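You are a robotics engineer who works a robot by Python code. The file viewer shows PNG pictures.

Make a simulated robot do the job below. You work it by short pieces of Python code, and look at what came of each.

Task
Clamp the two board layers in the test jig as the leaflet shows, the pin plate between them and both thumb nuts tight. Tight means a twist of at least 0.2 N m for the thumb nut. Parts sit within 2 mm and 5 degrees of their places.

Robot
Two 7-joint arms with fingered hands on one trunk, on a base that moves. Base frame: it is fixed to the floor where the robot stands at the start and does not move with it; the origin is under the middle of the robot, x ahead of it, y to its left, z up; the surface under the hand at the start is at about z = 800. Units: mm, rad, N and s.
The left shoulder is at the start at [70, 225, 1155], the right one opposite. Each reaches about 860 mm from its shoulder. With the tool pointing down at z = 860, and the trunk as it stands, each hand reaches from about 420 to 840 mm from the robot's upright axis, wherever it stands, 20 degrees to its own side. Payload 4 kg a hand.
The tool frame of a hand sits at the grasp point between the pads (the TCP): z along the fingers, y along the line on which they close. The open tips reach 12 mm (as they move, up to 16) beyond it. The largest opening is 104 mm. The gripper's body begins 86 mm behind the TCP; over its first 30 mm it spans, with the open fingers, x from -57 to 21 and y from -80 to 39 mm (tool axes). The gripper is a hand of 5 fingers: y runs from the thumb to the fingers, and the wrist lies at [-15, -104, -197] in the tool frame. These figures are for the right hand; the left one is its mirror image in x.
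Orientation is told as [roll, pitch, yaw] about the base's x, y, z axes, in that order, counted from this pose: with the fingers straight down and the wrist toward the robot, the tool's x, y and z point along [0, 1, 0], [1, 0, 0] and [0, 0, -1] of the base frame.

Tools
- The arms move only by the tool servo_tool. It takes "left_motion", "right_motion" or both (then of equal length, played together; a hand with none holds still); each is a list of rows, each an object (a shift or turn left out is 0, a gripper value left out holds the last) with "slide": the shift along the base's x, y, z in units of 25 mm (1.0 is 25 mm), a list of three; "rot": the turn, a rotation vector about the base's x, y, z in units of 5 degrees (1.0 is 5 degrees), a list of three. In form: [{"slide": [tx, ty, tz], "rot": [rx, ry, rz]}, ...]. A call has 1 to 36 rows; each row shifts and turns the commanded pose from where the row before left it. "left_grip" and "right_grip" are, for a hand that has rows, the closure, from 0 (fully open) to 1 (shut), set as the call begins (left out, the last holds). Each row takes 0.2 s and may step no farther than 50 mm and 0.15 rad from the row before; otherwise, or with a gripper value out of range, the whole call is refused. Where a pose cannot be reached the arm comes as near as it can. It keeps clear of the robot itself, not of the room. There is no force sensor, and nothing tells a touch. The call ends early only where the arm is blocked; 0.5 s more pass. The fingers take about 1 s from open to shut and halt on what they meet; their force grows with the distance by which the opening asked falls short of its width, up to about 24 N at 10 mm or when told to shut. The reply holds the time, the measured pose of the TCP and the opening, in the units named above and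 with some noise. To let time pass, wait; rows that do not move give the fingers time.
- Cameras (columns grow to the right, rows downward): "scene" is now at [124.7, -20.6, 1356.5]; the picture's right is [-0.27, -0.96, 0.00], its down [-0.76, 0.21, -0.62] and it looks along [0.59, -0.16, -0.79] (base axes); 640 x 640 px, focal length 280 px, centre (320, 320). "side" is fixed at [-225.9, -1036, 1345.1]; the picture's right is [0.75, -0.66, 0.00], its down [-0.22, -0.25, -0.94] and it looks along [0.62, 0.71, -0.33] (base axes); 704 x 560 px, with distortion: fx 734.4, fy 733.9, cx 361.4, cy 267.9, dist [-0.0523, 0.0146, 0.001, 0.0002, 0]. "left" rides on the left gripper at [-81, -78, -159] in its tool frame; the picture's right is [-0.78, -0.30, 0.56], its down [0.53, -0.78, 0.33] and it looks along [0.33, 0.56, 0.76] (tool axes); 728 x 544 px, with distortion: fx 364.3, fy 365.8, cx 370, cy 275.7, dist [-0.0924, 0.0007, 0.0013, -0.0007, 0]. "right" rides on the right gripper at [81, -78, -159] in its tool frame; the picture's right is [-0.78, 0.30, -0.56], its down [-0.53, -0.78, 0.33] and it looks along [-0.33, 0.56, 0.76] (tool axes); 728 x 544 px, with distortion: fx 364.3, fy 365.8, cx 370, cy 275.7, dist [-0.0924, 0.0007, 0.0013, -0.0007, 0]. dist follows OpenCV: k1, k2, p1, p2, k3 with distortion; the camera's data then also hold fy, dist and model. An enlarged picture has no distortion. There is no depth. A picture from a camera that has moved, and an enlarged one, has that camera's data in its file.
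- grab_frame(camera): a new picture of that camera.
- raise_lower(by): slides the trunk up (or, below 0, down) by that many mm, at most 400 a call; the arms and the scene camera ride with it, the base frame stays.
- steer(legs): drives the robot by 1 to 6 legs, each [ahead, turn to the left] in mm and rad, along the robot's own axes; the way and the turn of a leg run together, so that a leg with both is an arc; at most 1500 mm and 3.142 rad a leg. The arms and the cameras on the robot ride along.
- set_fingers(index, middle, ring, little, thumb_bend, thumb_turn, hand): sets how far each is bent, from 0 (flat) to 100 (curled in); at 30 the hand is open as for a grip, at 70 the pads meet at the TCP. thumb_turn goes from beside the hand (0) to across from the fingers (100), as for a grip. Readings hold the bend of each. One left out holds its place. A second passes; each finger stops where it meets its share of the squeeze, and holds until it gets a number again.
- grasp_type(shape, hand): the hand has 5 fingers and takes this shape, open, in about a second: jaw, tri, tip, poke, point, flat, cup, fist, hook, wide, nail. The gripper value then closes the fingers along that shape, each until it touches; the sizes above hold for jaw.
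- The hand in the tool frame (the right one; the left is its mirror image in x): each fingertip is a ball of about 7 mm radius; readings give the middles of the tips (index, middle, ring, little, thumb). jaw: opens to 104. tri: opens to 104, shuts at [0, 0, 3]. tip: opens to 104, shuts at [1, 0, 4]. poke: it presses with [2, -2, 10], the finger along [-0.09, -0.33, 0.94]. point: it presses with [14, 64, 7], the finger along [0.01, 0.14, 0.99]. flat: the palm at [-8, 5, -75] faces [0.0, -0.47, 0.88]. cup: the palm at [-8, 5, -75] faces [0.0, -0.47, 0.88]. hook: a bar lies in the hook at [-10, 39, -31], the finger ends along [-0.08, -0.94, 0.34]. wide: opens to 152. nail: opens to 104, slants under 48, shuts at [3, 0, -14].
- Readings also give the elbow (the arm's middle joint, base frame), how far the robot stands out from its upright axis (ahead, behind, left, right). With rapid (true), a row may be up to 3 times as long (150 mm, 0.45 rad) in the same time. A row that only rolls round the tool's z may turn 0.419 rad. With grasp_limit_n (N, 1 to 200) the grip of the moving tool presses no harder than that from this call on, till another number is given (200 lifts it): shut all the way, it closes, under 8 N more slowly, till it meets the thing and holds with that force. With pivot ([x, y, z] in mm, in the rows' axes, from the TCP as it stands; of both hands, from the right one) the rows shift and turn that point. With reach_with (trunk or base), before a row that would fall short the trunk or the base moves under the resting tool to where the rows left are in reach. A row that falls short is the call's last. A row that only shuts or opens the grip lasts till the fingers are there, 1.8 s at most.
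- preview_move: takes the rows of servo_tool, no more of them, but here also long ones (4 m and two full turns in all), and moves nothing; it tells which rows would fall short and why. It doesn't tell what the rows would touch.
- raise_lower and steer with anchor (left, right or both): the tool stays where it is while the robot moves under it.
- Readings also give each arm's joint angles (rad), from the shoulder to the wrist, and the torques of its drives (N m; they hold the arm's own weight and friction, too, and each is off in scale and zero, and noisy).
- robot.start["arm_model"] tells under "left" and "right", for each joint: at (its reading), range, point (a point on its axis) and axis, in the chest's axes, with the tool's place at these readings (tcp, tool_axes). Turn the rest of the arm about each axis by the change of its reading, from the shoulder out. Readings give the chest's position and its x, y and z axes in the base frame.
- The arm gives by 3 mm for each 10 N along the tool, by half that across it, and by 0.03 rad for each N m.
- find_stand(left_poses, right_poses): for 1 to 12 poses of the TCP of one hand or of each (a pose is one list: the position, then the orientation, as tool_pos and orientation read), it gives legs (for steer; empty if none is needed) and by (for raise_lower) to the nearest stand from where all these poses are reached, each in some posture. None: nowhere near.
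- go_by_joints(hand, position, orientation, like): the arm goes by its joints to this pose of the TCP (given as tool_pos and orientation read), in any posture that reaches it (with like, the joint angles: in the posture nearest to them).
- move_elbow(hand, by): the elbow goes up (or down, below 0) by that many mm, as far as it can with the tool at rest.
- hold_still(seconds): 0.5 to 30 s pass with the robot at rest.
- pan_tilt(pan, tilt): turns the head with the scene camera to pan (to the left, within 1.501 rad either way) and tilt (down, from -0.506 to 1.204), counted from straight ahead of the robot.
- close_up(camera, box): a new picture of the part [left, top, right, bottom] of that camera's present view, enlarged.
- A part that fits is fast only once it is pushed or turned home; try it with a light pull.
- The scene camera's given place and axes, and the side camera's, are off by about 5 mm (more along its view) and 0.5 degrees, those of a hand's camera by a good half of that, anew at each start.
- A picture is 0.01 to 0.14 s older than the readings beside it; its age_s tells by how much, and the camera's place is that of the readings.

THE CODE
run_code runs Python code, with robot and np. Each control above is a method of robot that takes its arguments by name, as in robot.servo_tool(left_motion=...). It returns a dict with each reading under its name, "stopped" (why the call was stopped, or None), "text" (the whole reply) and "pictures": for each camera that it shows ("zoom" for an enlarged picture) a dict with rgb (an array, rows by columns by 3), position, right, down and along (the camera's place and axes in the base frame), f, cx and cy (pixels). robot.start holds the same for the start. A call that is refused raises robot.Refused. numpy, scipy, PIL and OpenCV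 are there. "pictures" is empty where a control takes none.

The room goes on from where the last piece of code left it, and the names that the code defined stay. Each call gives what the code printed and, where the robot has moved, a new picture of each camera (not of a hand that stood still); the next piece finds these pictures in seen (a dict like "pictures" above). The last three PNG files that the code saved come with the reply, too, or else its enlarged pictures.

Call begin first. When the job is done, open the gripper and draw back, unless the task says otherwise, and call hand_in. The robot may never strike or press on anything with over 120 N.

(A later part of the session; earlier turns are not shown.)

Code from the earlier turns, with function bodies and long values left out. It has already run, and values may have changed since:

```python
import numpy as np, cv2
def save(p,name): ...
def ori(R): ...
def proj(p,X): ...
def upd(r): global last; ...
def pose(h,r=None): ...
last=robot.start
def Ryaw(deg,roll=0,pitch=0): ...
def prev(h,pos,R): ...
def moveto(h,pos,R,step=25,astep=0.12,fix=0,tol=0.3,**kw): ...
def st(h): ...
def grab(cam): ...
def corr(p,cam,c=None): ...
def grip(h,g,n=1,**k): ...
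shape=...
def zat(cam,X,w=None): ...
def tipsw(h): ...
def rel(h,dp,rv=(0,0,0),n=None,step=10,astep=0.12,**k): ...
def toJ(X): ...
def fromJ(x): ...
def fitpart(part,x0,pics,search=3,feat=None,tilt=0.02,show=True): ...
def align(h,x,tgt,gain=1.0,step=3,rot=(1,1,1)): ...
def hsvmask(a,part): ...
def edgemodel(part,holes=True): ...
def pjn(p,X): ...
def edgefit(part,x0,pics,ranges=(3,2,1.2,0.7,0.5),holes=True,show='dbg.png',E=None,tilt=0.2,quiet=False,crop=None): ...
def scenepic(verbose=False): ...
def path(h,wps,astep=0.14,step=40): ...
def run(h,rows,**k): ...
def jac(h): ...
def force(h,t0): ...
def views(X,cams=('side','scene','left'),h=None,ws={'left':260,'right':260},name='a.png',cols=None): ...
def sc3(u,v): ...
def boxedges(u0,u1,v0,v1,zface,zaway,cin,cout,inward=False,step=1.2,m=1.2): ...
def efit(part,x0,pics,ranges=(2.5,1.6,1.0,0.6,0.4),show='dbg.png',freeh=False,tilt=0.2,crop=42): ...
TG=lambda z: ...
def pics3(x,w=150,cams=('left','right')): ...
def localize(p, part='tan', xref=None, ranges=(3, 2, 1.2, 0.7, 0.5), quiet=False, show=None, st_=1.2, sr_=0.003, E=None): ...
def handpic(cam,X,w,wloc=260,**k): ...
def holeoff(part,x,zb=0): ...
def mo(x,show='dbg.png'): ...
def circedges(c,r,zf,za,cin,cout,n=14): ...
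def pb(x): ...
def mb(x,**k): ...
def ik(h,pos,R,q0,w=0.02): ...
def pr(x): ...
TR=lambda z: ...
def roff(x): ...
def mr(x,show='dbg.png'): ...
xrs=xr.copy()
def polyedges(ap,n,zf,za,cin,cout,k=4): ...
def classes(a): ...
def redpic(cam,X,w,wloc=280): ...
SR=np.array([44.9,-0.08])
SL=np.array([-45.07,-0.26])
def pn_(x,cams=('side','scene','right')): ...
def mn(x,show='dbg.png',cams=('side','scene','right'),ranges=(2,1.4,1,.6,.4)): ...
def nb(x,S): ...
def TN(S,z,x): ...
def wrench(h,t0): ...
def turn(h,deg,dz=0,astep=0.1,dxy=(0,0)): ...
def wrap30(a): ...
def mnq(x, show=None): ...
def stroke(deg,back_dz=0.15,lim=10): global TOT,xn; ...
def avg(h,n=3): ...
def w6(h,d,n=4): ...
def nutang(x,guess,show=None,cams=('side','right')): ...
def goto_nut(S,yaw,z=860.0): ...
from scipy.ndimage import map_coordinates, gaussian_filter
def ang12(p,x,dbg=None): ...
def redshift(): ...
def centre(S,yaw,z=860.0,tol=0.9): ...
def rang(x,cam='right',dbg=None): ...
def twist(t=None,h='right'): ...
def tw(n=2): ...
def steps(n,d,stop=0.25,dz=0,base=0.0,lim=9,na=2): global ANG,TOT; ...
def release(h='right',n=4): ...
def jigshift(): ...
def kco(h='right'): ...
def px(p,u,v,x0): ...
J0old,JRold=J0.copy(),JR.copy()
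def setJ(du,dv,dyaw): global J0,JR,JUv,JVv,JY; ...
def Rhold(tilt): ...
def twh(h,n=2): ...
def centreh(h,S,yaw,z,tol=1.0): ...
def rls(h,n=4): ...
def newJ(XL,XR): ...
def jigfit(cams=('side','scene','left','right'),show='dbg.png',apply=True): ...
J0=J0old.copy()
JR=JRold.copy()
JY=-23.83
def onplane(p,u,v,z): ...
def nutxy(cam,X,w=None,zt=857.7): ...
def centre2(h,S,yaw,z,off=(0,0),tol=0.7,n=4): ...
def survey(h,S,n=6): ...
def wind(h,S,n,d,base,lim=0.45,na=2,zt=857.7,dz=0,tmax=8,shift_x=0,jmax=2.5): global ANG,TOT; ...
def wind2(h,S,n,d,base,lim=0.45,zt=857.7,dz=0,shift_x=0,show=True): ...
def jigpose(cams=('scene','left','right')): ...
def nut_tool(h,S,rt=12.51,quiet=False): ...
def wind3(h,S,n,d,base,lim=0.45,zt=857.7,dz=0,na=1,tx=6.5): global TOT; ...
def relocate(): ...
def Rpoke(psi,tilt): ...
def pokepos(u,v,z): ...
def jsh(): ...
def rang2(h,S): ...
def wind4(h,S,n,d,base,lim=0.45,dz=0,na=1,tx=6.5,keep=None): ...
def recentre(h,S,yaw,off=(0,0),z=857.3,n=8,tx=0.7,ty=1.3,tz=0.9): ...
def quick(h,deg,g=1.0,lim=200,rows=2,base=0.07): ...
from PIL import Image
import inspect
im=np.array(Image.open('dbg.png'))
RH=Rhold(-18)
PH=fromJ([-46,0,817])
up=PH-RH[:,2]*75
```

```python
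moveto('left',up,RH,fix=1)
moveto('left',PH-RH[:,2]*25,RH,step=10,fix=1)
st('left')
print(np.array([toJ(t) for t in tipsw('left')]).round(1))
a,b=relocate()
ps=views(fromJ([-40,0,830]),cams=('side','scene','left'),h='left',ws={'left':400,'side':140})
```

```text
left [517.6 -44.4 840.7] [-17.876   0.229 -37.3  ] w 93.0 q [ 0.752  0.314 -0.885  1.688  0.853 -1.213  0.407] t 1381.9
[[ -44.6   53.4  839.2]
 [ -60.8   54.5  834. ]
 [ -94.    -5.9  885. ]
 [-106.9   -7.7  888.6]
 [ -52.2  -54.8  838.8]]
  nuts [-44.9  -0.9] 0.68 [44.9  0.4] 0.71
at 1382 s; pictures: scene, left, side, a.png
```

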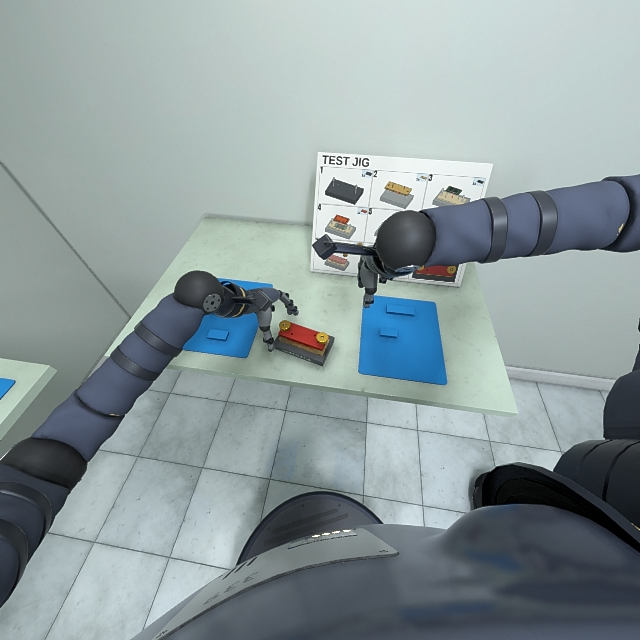

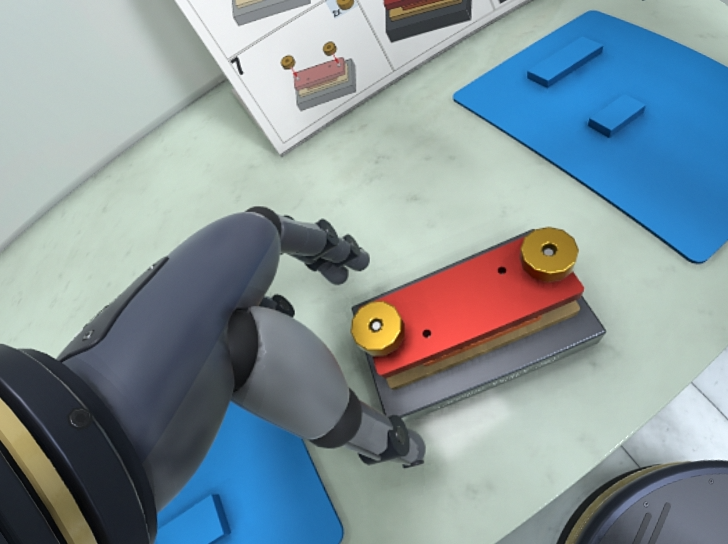

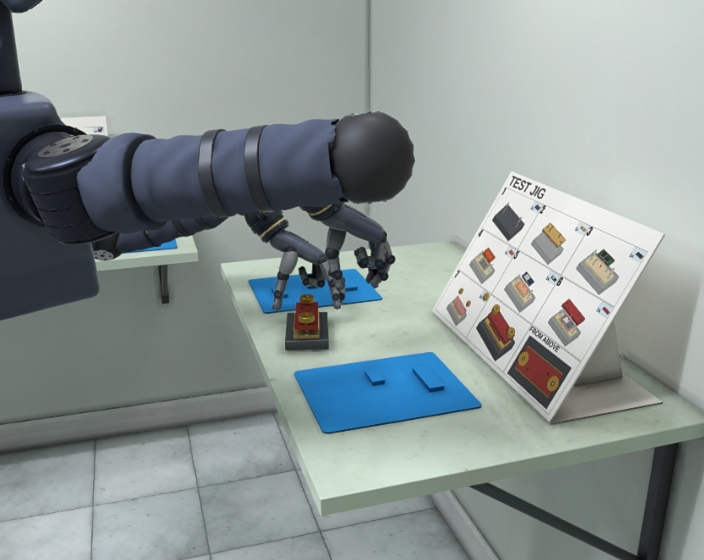

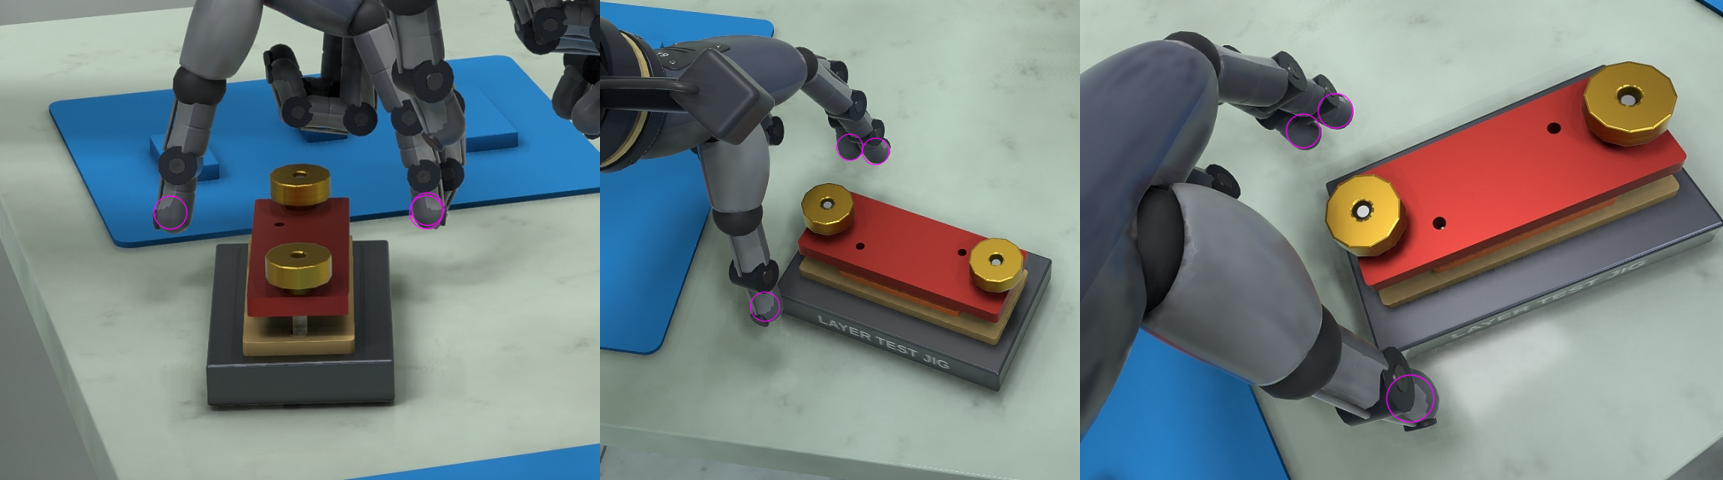

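```python
PH=fromJ([-44,0,817.5])
moveto('left',PH,RH,step=8,fix=1)
T0h=avg('left',2)[0].mean(0)
grip('left',0.27,grasp_limit_n=10); print(last['left_width'])
grip('left',0.48,grasp_limit_n=25); st('left')
print(np.array([toJ(t) for t in tipsw('left')]).round(1), force('left',T0h))
a,b=relocate()
ps=views(fromJ([-40,0,830]),cams=('side','scene','left'),h='left',ws={'left':400,'side':140})
```

```text
76.7
left [510.7 -51.  816.3] [-17.991  -0.057 -37.471] w 68.2 q [ 0.714  0.304 -0.906  1.669  0.822 -1.164  0.396] t 1386.6
[[-34.   39.1 814.9]
 [-51.2  41.  810.7]
 [-86.8  -8.8 866.5]
 [-98.1  -9.6 868.8]
 [-43.  -42.4 813. ]] [-1.877  1.629  0.518]
  nuts [-44.9   0.4] 0.82 [44.8  0.5] 0.72
at 1387 s; pictures: scene, left, side, a.png
```

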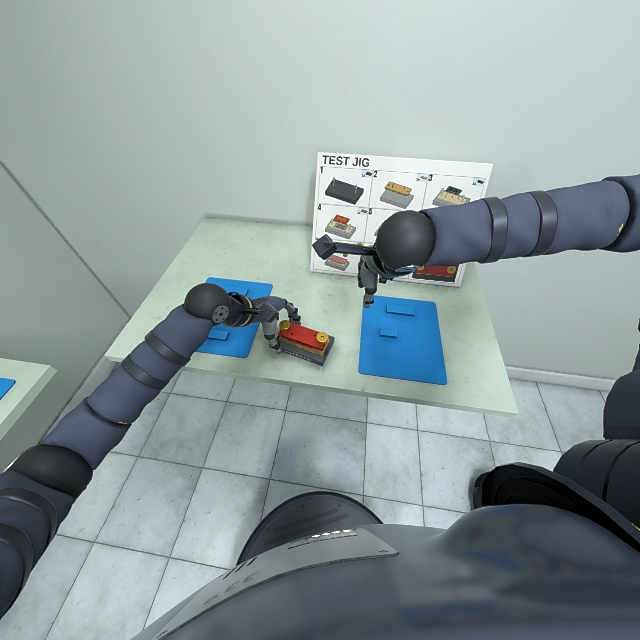

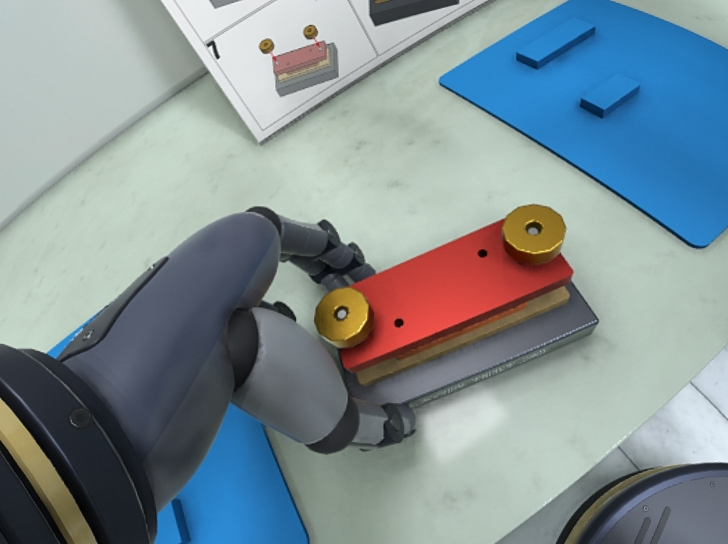

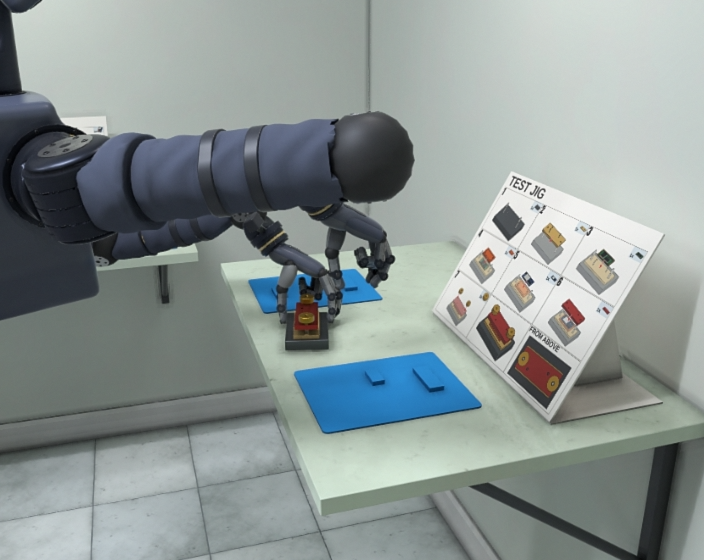

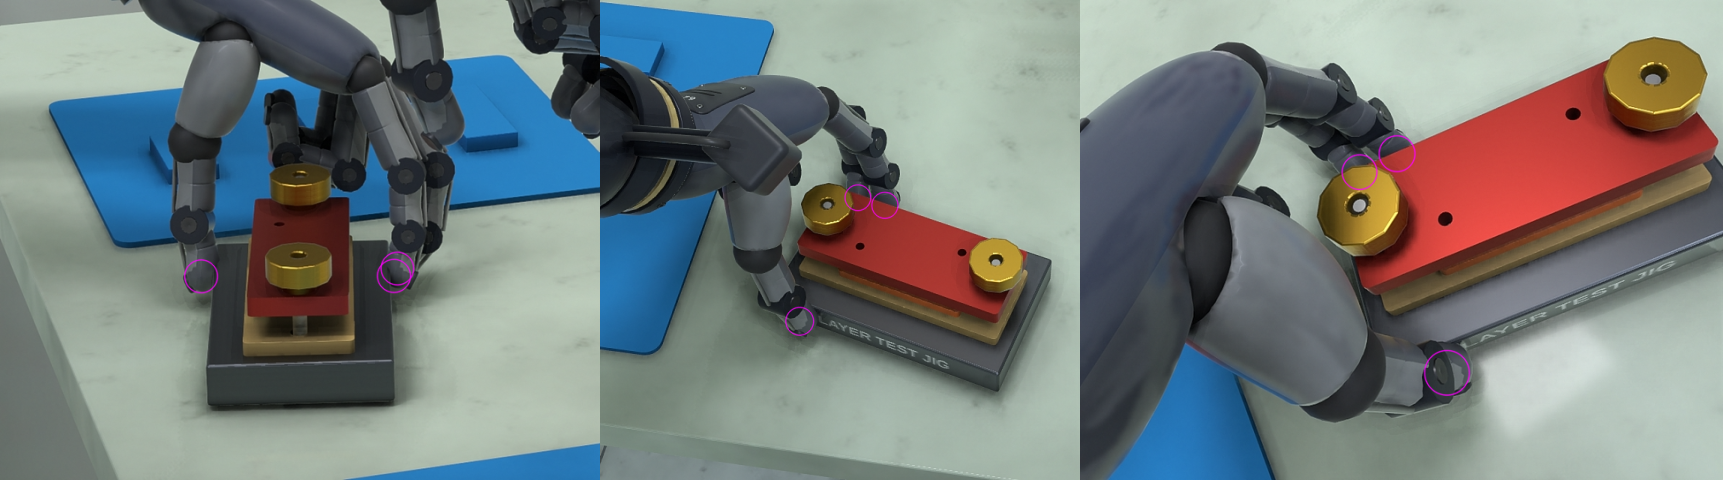

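```python
rel('left',[3,-5,0],[0,0,np.radians(15)],n=8)
st('left')
pl_=corr(grab('left'),'left')
save(pl_['rgb'],'a.png')
setJ(0,0,0)
# predict the new frame from the hand, then refine on the nuts
Jsave=(J0.copy(),JR.copy(),JY)
best=None
for dy in (14,11,8,5):
    J0,JR,JY=Jsave[0].copy(),Jsave[1].copy(),Jsave[2]; JUv=JR[:,0].copy(); JVv=JR[:,1].copy()
    c=fromJ([-44,0,0])+[3,-5,0]
    setJ(0,0,dy); J0=J0+(c-fromJ([-44,0,0]))
    b=nutxy('scene',fromJ([SR[0],SR[1]+.8,857.7]),121); print(dy,toJ(b[0]).round(1),round(b[2],2))
    if b[2]>0.62: break
jigpose(('scene','left'))
print((J0-J0old).round(1))
```

```text
left [514.1 -53.5 818.2] [-17.819   0.    -23.892] w 65.6 q [ 0.656  0.267 -0.897  1.742  0.571 -1.229  0.682] t 1388.5
14 [ 43.4   0.6 857.7] 0.18
11 [ 47.6   0.3 857.7] 0.2
8 [ 43.3  -2.5 857.7] 0.65
   scene [513.2 -53.1] 0.4 [ 469.4 -131.4] 0.65
   left [519.9 -55. ] 0.27 [ 468.7 -131.9] 0.27
numpy/_core/fromnumeric.py:3860: RuntimeWarning: Mean of empty slice.
  return _methods._mean(a, axis=axis, dtype=dtype,
numpy/_core/_methods.py:144: RuntimeWarning: invalid value encountered in scalar divide
  ret = ret.dtype.type(ret / rcount)
J [nan nan nan] nan moved nan nan
[nan nan nan]
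at 1389 s; pictures: scene, left, side, a.png
```

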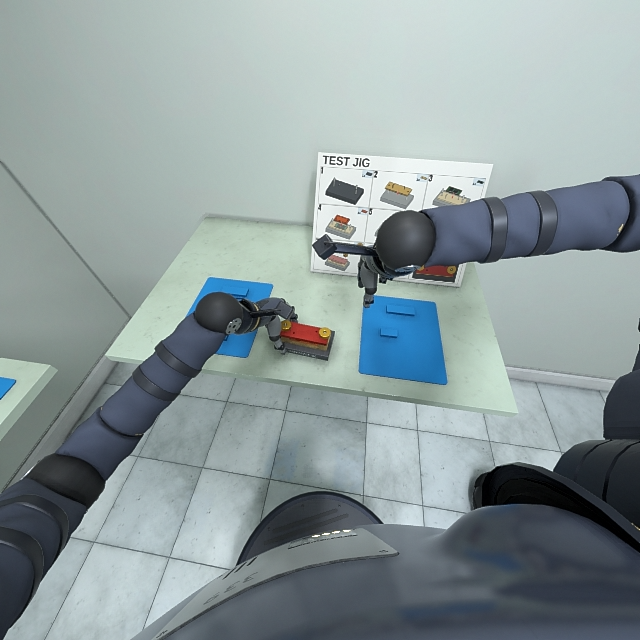

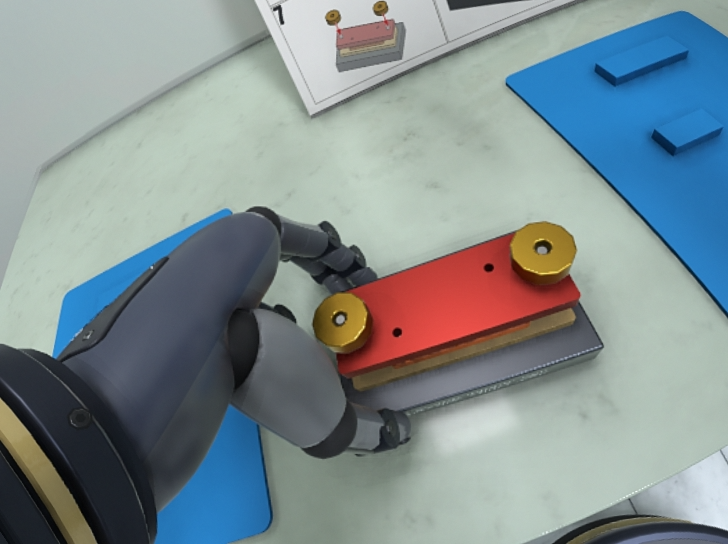

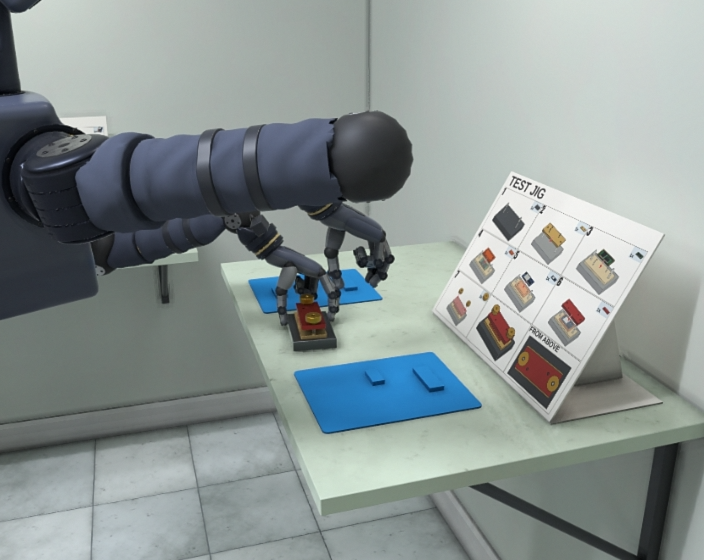

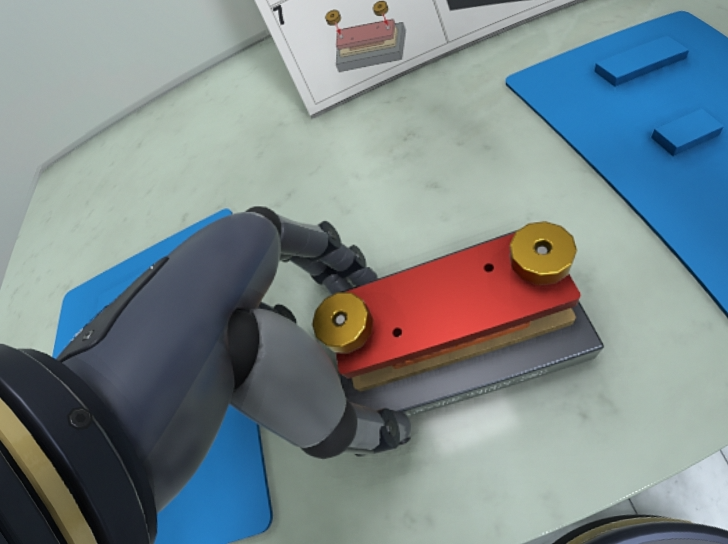

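```python
J0,JR,JY=Jsave[0].copy(),Jsave[1].copy(),Jsave[2]; JUv=JR[:,0].copy(); JVv=JR[:,1].copy()
XL=onplane(pl_,339,317,857.7); XR=onplane(pl_,543,247,857.7); print(XL,XR,np.linalg.norm(XL-XR))
newJ(XL,XR)
def jigpose(cams=('scene','left','right'),thr=0.55):
    A=[];B=[]
    for cam in cams:
        a=nutxy(cam,fromJ([SL[0],SL[1]+.8,857.7]),121); b=nutxy(cam,fromJ([SR[0],SR[1]+.8,857.7]),121)
        print('  ',cam,a[0][:2].round(1),round(a[2],2),'ang',round(a[1],1),b[0][:2].round(1),round(b[2],2),'ang',round(b[1],1))
        if a[2]>thr and b[2]>thr: A.append(a[0]);B.append(b[0])
    if A: newJ(np.mean(A,0)-0.8*JVv,np.mean(B,0)-0.8*JVv)
    else: print('  no fix')
jigpose(('scene','left'))
print((J0-J0old).round(1)); print(np.array([toJ(t) for t in tipsw('left')]).round(1), force('left',T0h))
```

```text
[511.549 -53.056 857.7  ] [ 467.599 -131.673  857.7  ] 90.06814174013032
J [489.657 -92.535   0.   ] -29.31731884256086 moved 8.772776049256931 -5.48731884256086
   scene [512.3 -51.7] 0.6 ang 4.5 [ 469.6 -130.9] 0.77 ang 9.4
   left [510.9 -52.6] 0.59 ang 3.4 [ 467.6 -131.6] 0.7 ang 13.4
J [489.487 -91.446   0.   ] -28.652949780729575 moved 9.520480893457105 -4.8229497807295765
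[-7.7  5.6  0. ]
[[ -39.1   42.1  817.5]
 [ -54.9   42.9  811.4]
 [ -88.4   -4.4  872.5]
 [-100.8   -7.4  874.8]
 [ -42.8  -40.5  814.6]] [-6.722  6.348  1.087]
at 1389 s; pictures: 4185_zoom.png, 4187_zoom.png, 4189_zoom.png
```

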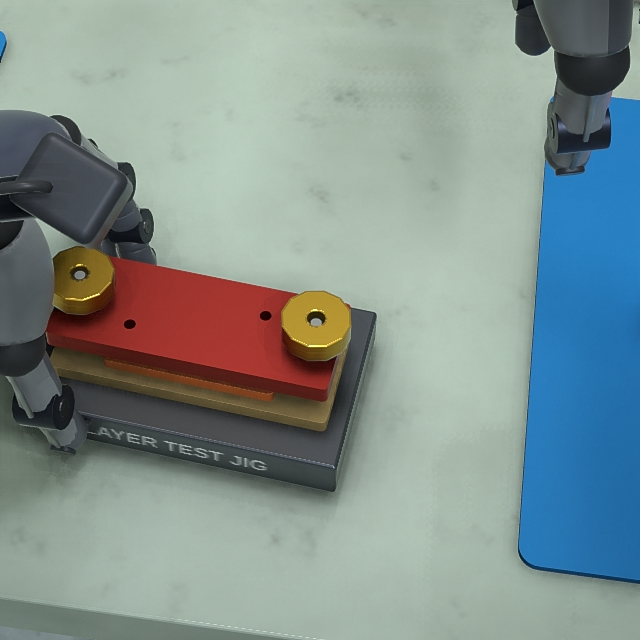

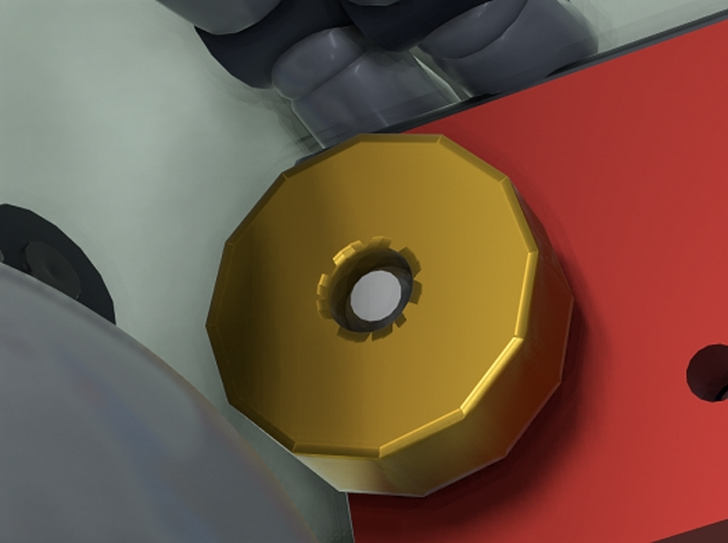

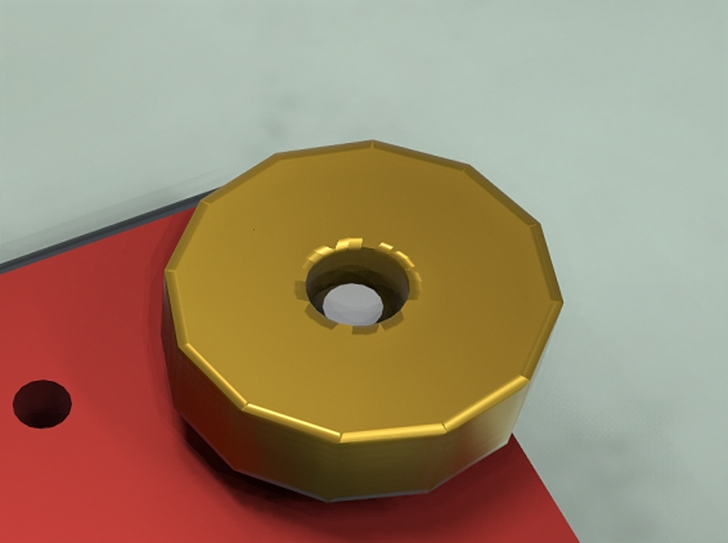

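```python
def nutpics(cam='left'):
    return [zat(cam,fromJ([S_[0],S_[1],857.7]),121) for S_ in (SL,SR)]
A_=nutpics()
def angs(cam):
    return [tuple(np.round(nutxy(cam,fromJ([S_[0],S_[1]+.8,857.7]),121)[1:3],2)) for S_ in (SL,SR)]
print(angs('left'),angs('scene'))
upd(robot.hold_still(seconds=20))
B_=nutpics()
print(angs('left'),angs('scene'))
save(np.vstack([np.hstack([a['rgb'] for a in A_]),np.hstack([a['rgb'] for a in B_])]),'a.png')
```

```text
[(np.float64(7.5), np.float64(0.7)), (np.float64(12.51), np.float64(0.69))] [(np.float64(7.78), np.float64(0.62)), (np.float64(13.38), np.float64(0.79))]
[(np.float64(10.41), np.float64(0.61)), (np.float64(14.0), np.float64(0.37))] [(np.float64(-13.37), np.float64(0.63)), (np.float64(4.53), np.float64(0.38))]
at 1409 s; pictures: scene, side, a.png
```

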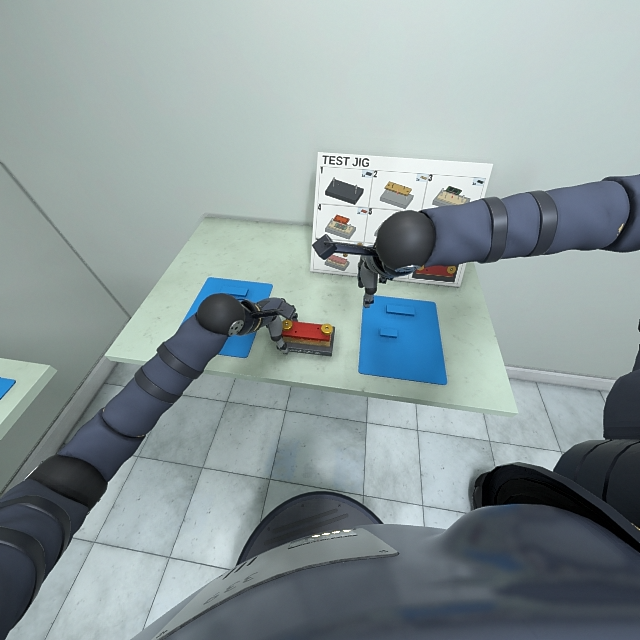

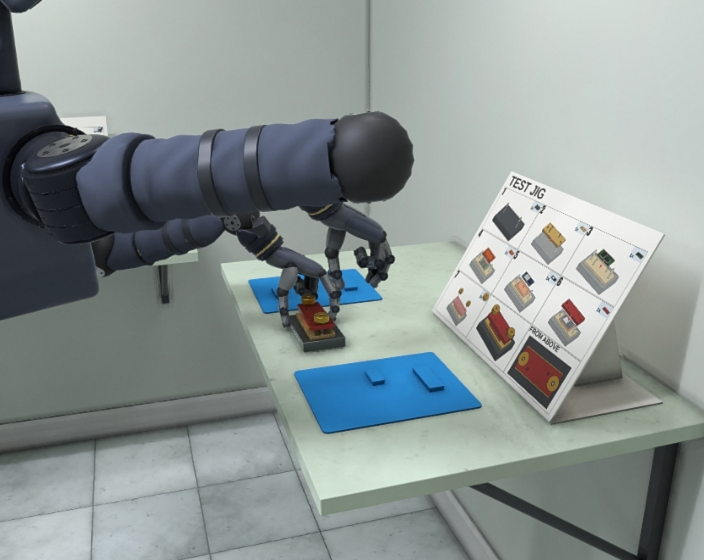

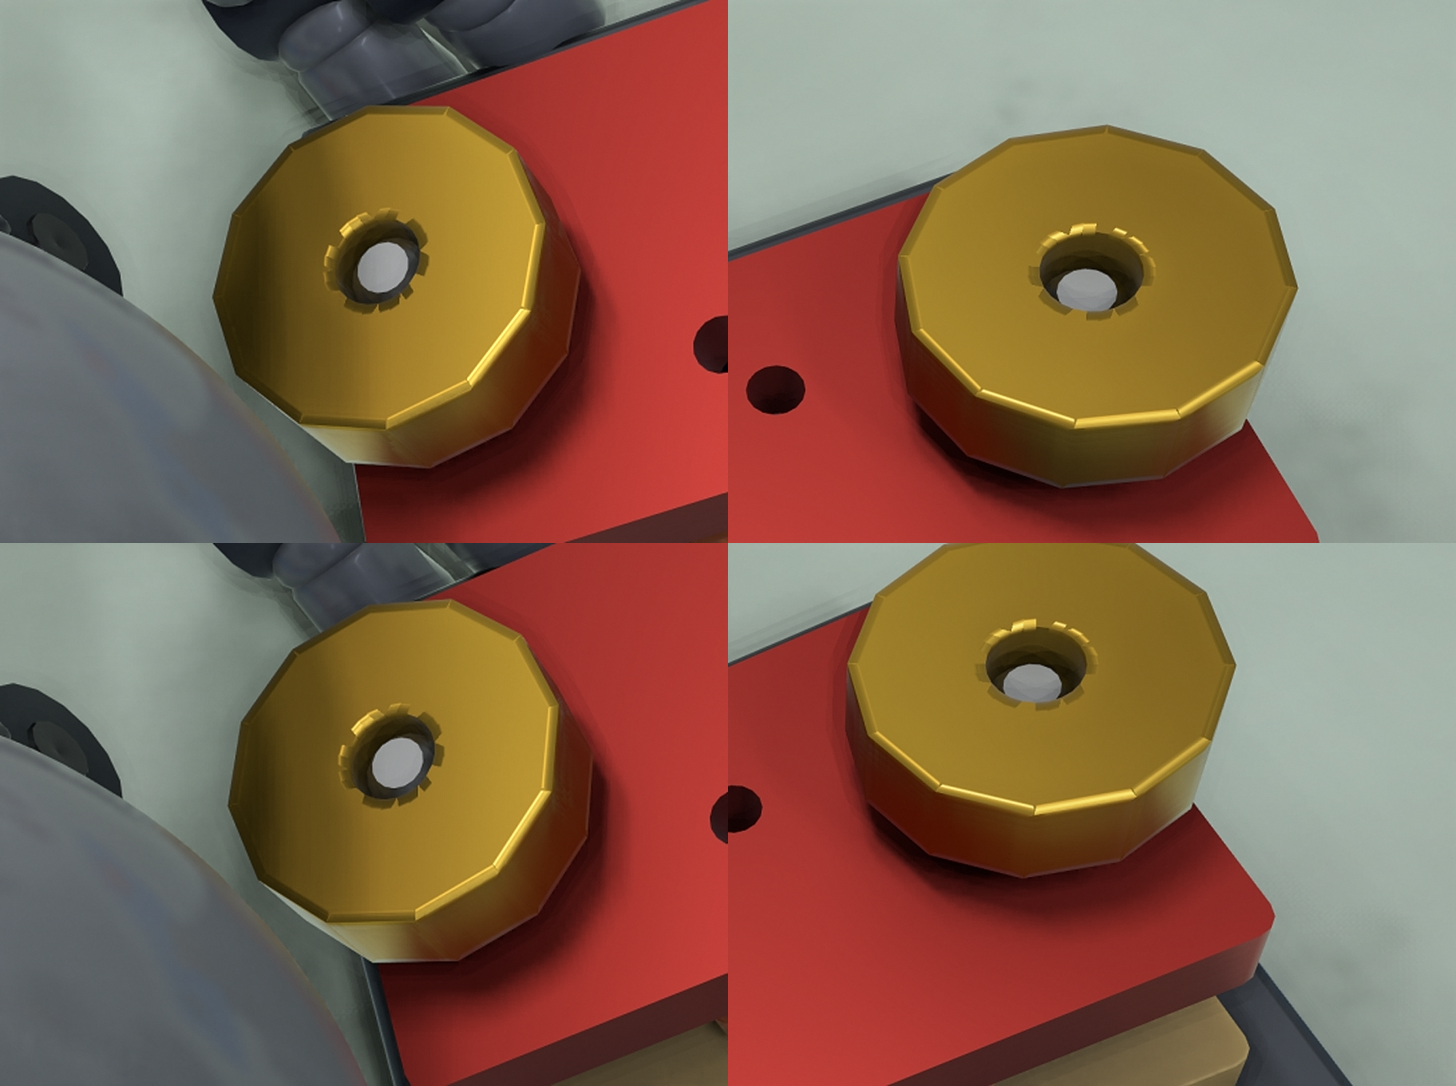

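```python
grip('left',0.12)
def findnuts(cam):
    p=corr(grab(cam),cam); im=p['rgb']; hsv=cv2.cvtColor(im,cv2.COLOR_RGB2HSV)
    # rectify round the present jig frame
    U,V=np.meshgrid(np.arange(-90,90,.5),np.arange(-50,50,.5))
    B=J0+U[...,None]*JUv+V[...,None]*JVv; B[...,2]=857.7
    uv=np.array([proj(p,b) for b in B.reshape(-1,3)[::1]]) if False else None
    return p
def rectify(p,c,half,res,z):
    g=np.arange(-half,half,res); U,V=np.meshgrid(g,g)
    B=J0+(U[...,None]+c[0])*JUv+(V[...,None]+c[1])*JVv; B[...,2]=z
    d=B-np.array(p['position']); zc=d@np.array(p['along'])
    uu=p['cx']+p['f']*(d@np.array(p['right']))/zc; vv=p['cy']+p['f']*(d@np.array(p['down']))/zc
    im=cv2.remap(p['rgb'].astype(np.float32),uu.astype(np.float32),vv.astype(np.float32),cv2.INTER_CUBIC,borderMode=cv2.BORDER_REPLICATE)
    ok=(uu>2)&(vv>2)&(uu<p['rgb'].shape[1]-3)&(vv<p['rgb'].shape[0]-3)
    return im,U,V,ok
def gdir(im,s):
    gx=gaussian_filter(im,(s,s,0),order=(0,1,0)); gy=gaussian_filter(im,(s,s,0),order=(1,0,0))
    a=(gx*gx).sum(-1); b=(gx*gy).sum(-1); c=(gy*gy).sum(-1)
    return 0.5*np.arctan2(2*b,a-c), np.sqrt(np.hypot(a-c,2*b))
def nutang2(p,c,s=2.5):
    im,U,V,ok=rectify(p,c,17,0.07,857.7); ph,m=gdir(im,s); rr=np.hypot(U,V); th=np.arctan2(V,U)
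    dd=(ph-th+np.pi/2)%np.pi-np.pi/2
    w=np.minimum(m,np.percentile(m,97))**1.5*ok*(rr>11.2)*(rr<13.6)*(abs(dd)<np.radians(20))
    zz=(w*np.exp(12j*ph)).sum()/w.sum()
    return np.degrees(np.angle(zz))/12,abs(zz)
pl_=corr(grab('left'),'left'); save(pl_['rgb'],'a.png')
print(np.array([toJ(t) for t in tipsw('left')]).round(1))
```

```text
[[-40.1  59.3 816.1]
 [-56.4  58.7 811.7]
 [-83.   -7.1 865.1]
 [-96.   -8.8 867.1]
 [-36.8 -47.2 813.8]]
at 1410 s; pictures: scene, left, side, a.png
```

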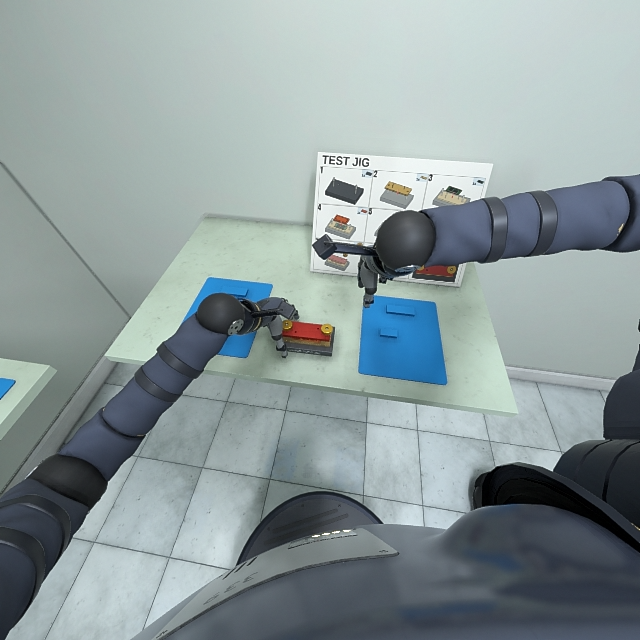

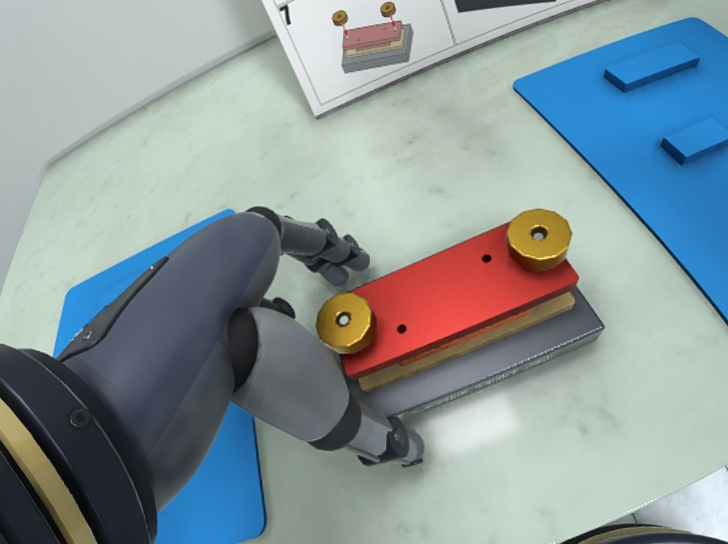

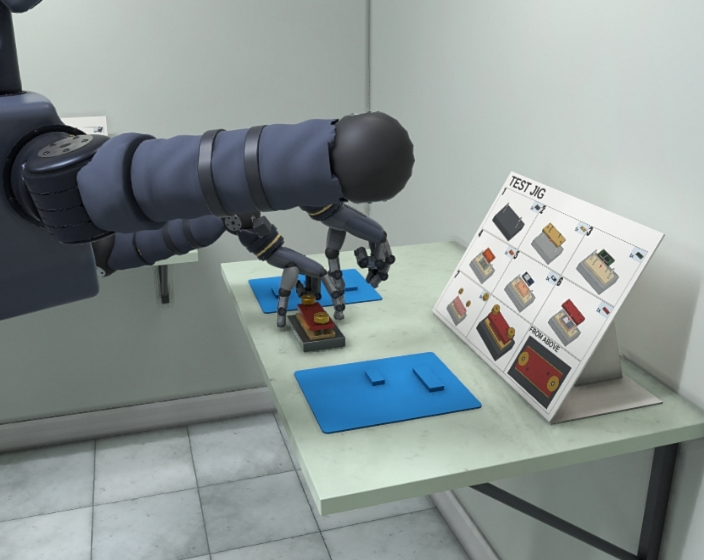

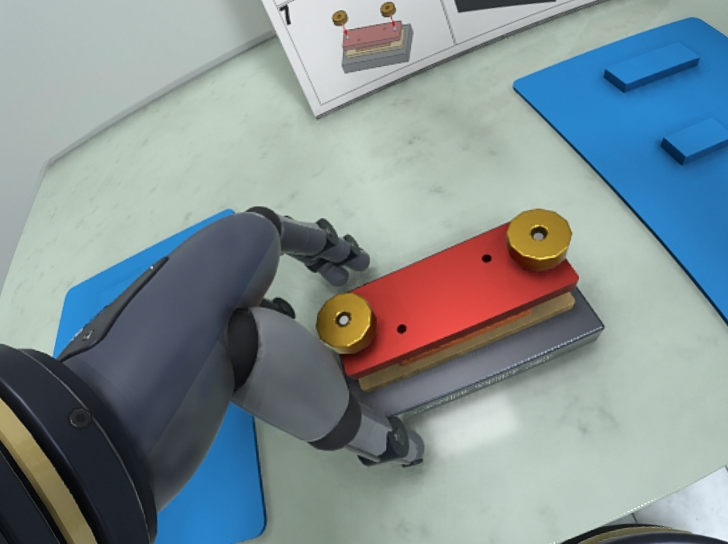

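```python
XL=onplane(pl_,344,319,857.7); XR=onplane(pl_,539,234,857.7); print(XL,XR,np.linalg.norm(XL-XR))
newJ(XL,XR); jigpose(('scene','left'))
def nutcentre(p,c0):
    # centre of the top face from the polygon fit, then angle from edge directions
    best=None
    for d in [(0,0),(1.8,0),(-1.8,0),(0,1.8),(0,-1.8),(1.8,1.8),(1.8,-1.8),(-1.8,1.8),(-1.8,-1.8)]:
        a,o,s=ang12(p,np.r_[c0[0]+d[0],c0[1]+d[1],857.7]); o=o+[d[0],d[1],0]
        if best is None or s>best[2]: best=(a,o,s)
        if best[2]>0.56: break
    return np.array(c0[:2])+best[1][:2],best[0],best[2]
def nutm(cam,S_):
    p=zat(cam,fromJ([S_[0],S_[1],857.7]),121 if cam!='scene' else None)
    c,a0,s=nutcentre(p,[S_[0],S_[1]+.8]); a,q=nutang2(p,c)
    return c,a,q,a0,s,p
for k in range(2):
  for cam in ('left','scene','right'):
    for nm,S_ in (('L',SL),('R',SR)):
        try:
            c,a,q,a0,s,p=nutm(cam,S_); print(cam,nm,c.round(1),'new %.1f q %.2f old %.1f s %.2f'%(a,q,a0,s))
        except Exception as e: print(cam,nm,'-',str(e)[:60])
im,U,V,ok=rectify(p,c,17,0.07,857.7); save(im.clip(0,255).astype('uint8'),'a.png')
```

```text
[511.362 -55.918 857.7  ] [ 476.88  -138.442  857.7  ] 89.43813800759956
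J [494.23  -97.336   0.   ] -22.78709065401818 moved 2.9327482846546102 1.042909345981819
   scene [512.7 -55.6] 0.62 ang 8.5 [ 478.6 -138.9] 0.8 ang 13.5
   left [511.6 -55.6] 0.77 ang 9.2 [ 477.1 -138.8] 0.8 ang 14.6
J [494.374 -97.072   0.   ] -22.50285023909737 moved 2.7781351871191706 1.3271497609026284
left L [-44.9   0. ] new 7.9 q 0.77 old 8.3 s 0.81
left R [45.2  0. ] new 14.4 q 0.87 old 13.6 s 0.75
scene L [-45.3   1.1] new 7.8 q 0.49 old 7.7 s 0.62
scene R [44.7  1.4] new 14.1 q 0.49 old 14.5 s 0.79
right L [-44.6   1. ] new 8.2 q 0.81 old 8.7 s 0.69
right R [45.7  0.7] new 14.5 q 0.90 old 13.3 s 0.80
left L [-44.9   0. ] new 7.9 q 0.77 old 8.3 s 0.80
left R [45.2  0. ] new 14.4 q 0.87 old 13.6 s 0.75
scene L [-45.3   1.1] new 7.8 q 0.50 old 7.6 s 0.62
scene R [44.7  1.4] new 14.0 q 0.49 old 14.6 s 0.80
right L [-44.6   1. ] new 8.2 q 0.81 old 8.6 s 0.69
right R [45.4  0.5] new 14.5 q 0.90 old 14.4 s 0.63
at 1410 s; pictures: a.png
```

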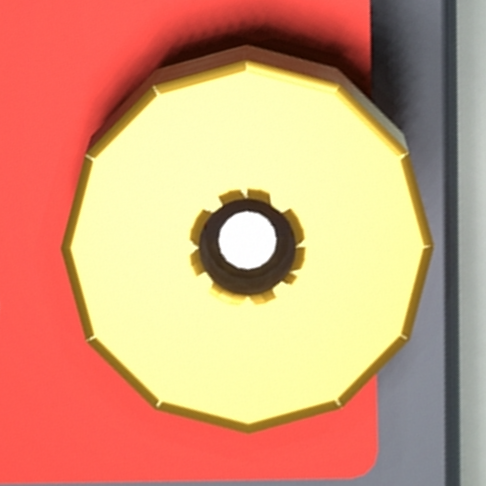

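```python
p,R=pose('right')
print(prev('right',p,Ryaw(100)))
turn('right',100-np.degrees(last['right_orientation'][2]),astep=0.14)
grip('right',0.6)
tgt=fromJ([SR[0],SR[1]+.6,895])
print(prev('right',tgt,Ryaw(100)))
moveto('right',tgt,Ryaw(100),step=20,fix=1)
st('right'); st('left')
X,t=nut_tool('right',SR)
```

```text
every row is in reach
right fingertips at the last pose, as now bent (base frame): [[470.0, -197.0, 938.0], [487.0, -193.0, 938.0], [509.0, -223.0, 997.0], [521.0, -222.0, 1004.0], [489.0, -248.0, 939.0]]
every row is in reach
right fingertips at the last pose, as now bent (base frame): [[464.0, -113.0, 890.0], [481.0, -109.0, 890.0], [504.0, -141.0, 949.0], [516.0, -139.0, 956.0], [483.0, -166.0, 891.0]]
right [ 477.  -142.   896.5] [ 0.401  0.057 99.867] w 40.7 q [ 1.642  0.848 -1.854  1.731  2.175 -0.979 -1.115] t 1415.9
left [515.4 -56.6 817.2] [-17.819  -0.344 -22.689] w 91.0 q [ 0.663  0.265 -0.908  1.749  0.553 -1.23   0.719] t 1415.9
   nut in tool [-2.3  3.7 38.8] by size [-1.7  3.1 37.5] sc 0.63 r 12.59 yaw 99.9
at 1416 s; pictures: scene, right, side, 4258_zoom.png
```

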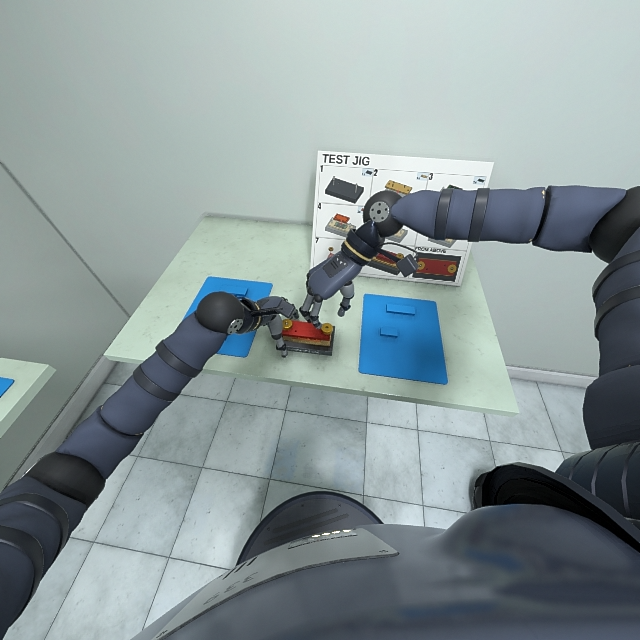

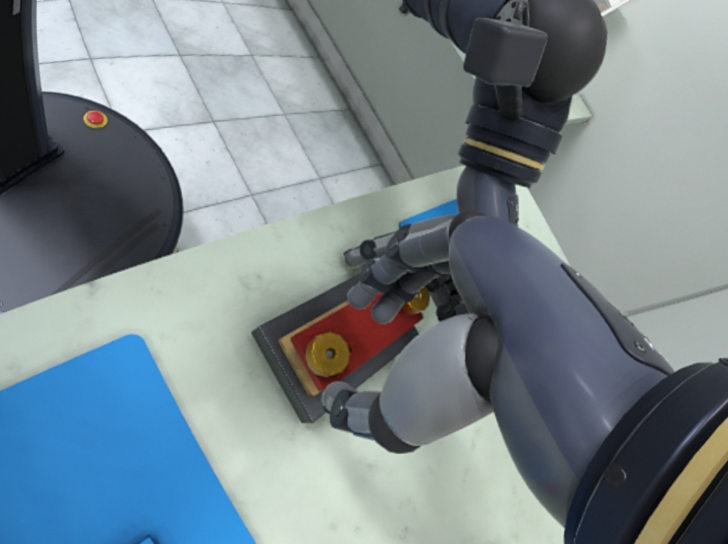

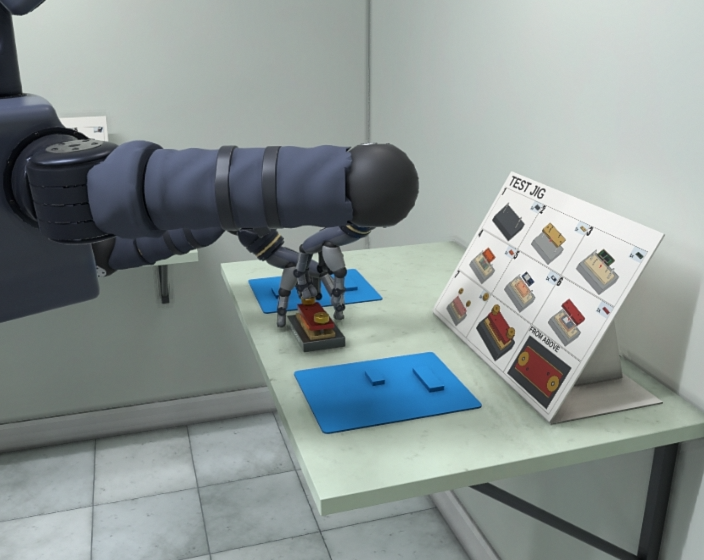

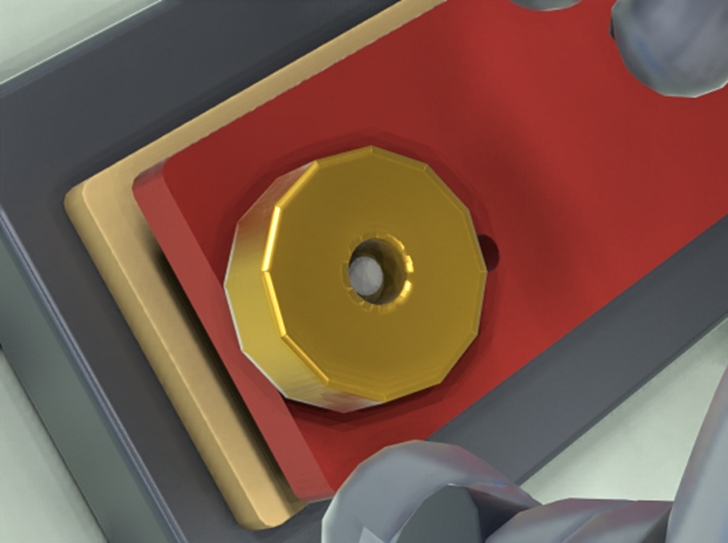

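```python
RH=Rhold(-18); PH=fromJ([-44,1.0,817.5])
moveto('left',PH,RH,step=8,fix=1)
T0h=avg('left',1)[0].mean(0)
grip('left',0.27,grasp_limit_n=10); grip('left',0.48,grasp_limit_n=25); st('left')
jigpose(('left',))
p,R=pose('right'); X,t=nut_tool('right',SR)
rel('right',np.r_[R[:2,:2]@(t[:2]-[-1.3,0]),872-p[2]],step=12)
t=recentre('right',SR,100,off=(-1.3,0),z=858.2)
def both():
    cL,aL,qL,_,sL,_=nutm('left',SL); cR,aR,qR,_,sR,pR=nutm('right',SR)
    p,R=pose('right'); t=R.T@(fromJ([cR[0],cR[1],857.7])-p)
    jr=np.degrees(np.arctan2(cR[1]-cL[1],cR[0]-cL[0]))
    return dict(aL=aL,qL=qL,aR=aR,qR=qR,cL=cL,cR=cR,t=t,jr=jr,sL=sL,sR=sR)
def showb(b): return 'L %.1f(%.2f) R %.1f(%.2f) R-L %.1f jigrot %.1f cL %s cR %s nut@%s'%(b['aL'],b['qL'],b['aR'],b['qR'],(b['aR']-b['aL']+15)%30-15,b['jr'],b['cL'].round(1),b['cR'].round(1),b['t'][:2].round(1))
print(showb(both()))
ps=views(fromJ([30,0,850]),cams=('side','left','right'),h='right')
```

```text
left [512.7 -56.3 818.3] [-17.991   0.286 -21.944] w 69.1 q [ 0.661  0.264 -0.906  1.756  0.55  -1.248  0.735] t 1419.8
   left [511.3 -56.1] 0.7 ang 8.4 [ 476.3 -139.6] 0.31 ang -14.5
  no fix
   nut in tool [-1.9  3.6 38.9] by size [-1.4  3.1 37.7] sc 0.63 r 12.59 yaw 99.9
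   centred after 2 nut in tool [-0.9 -0.2  0.9] z 858.6
L 8.0(0.76) R 14.5(0.76) R-L 6.5 jigrot 1.2 cL [-44.4  -0.1] cR [43.1  1.8] nut@[-0.8 -0.3]
at 1422 s; pictures: scene, right, left, side, a.png
```

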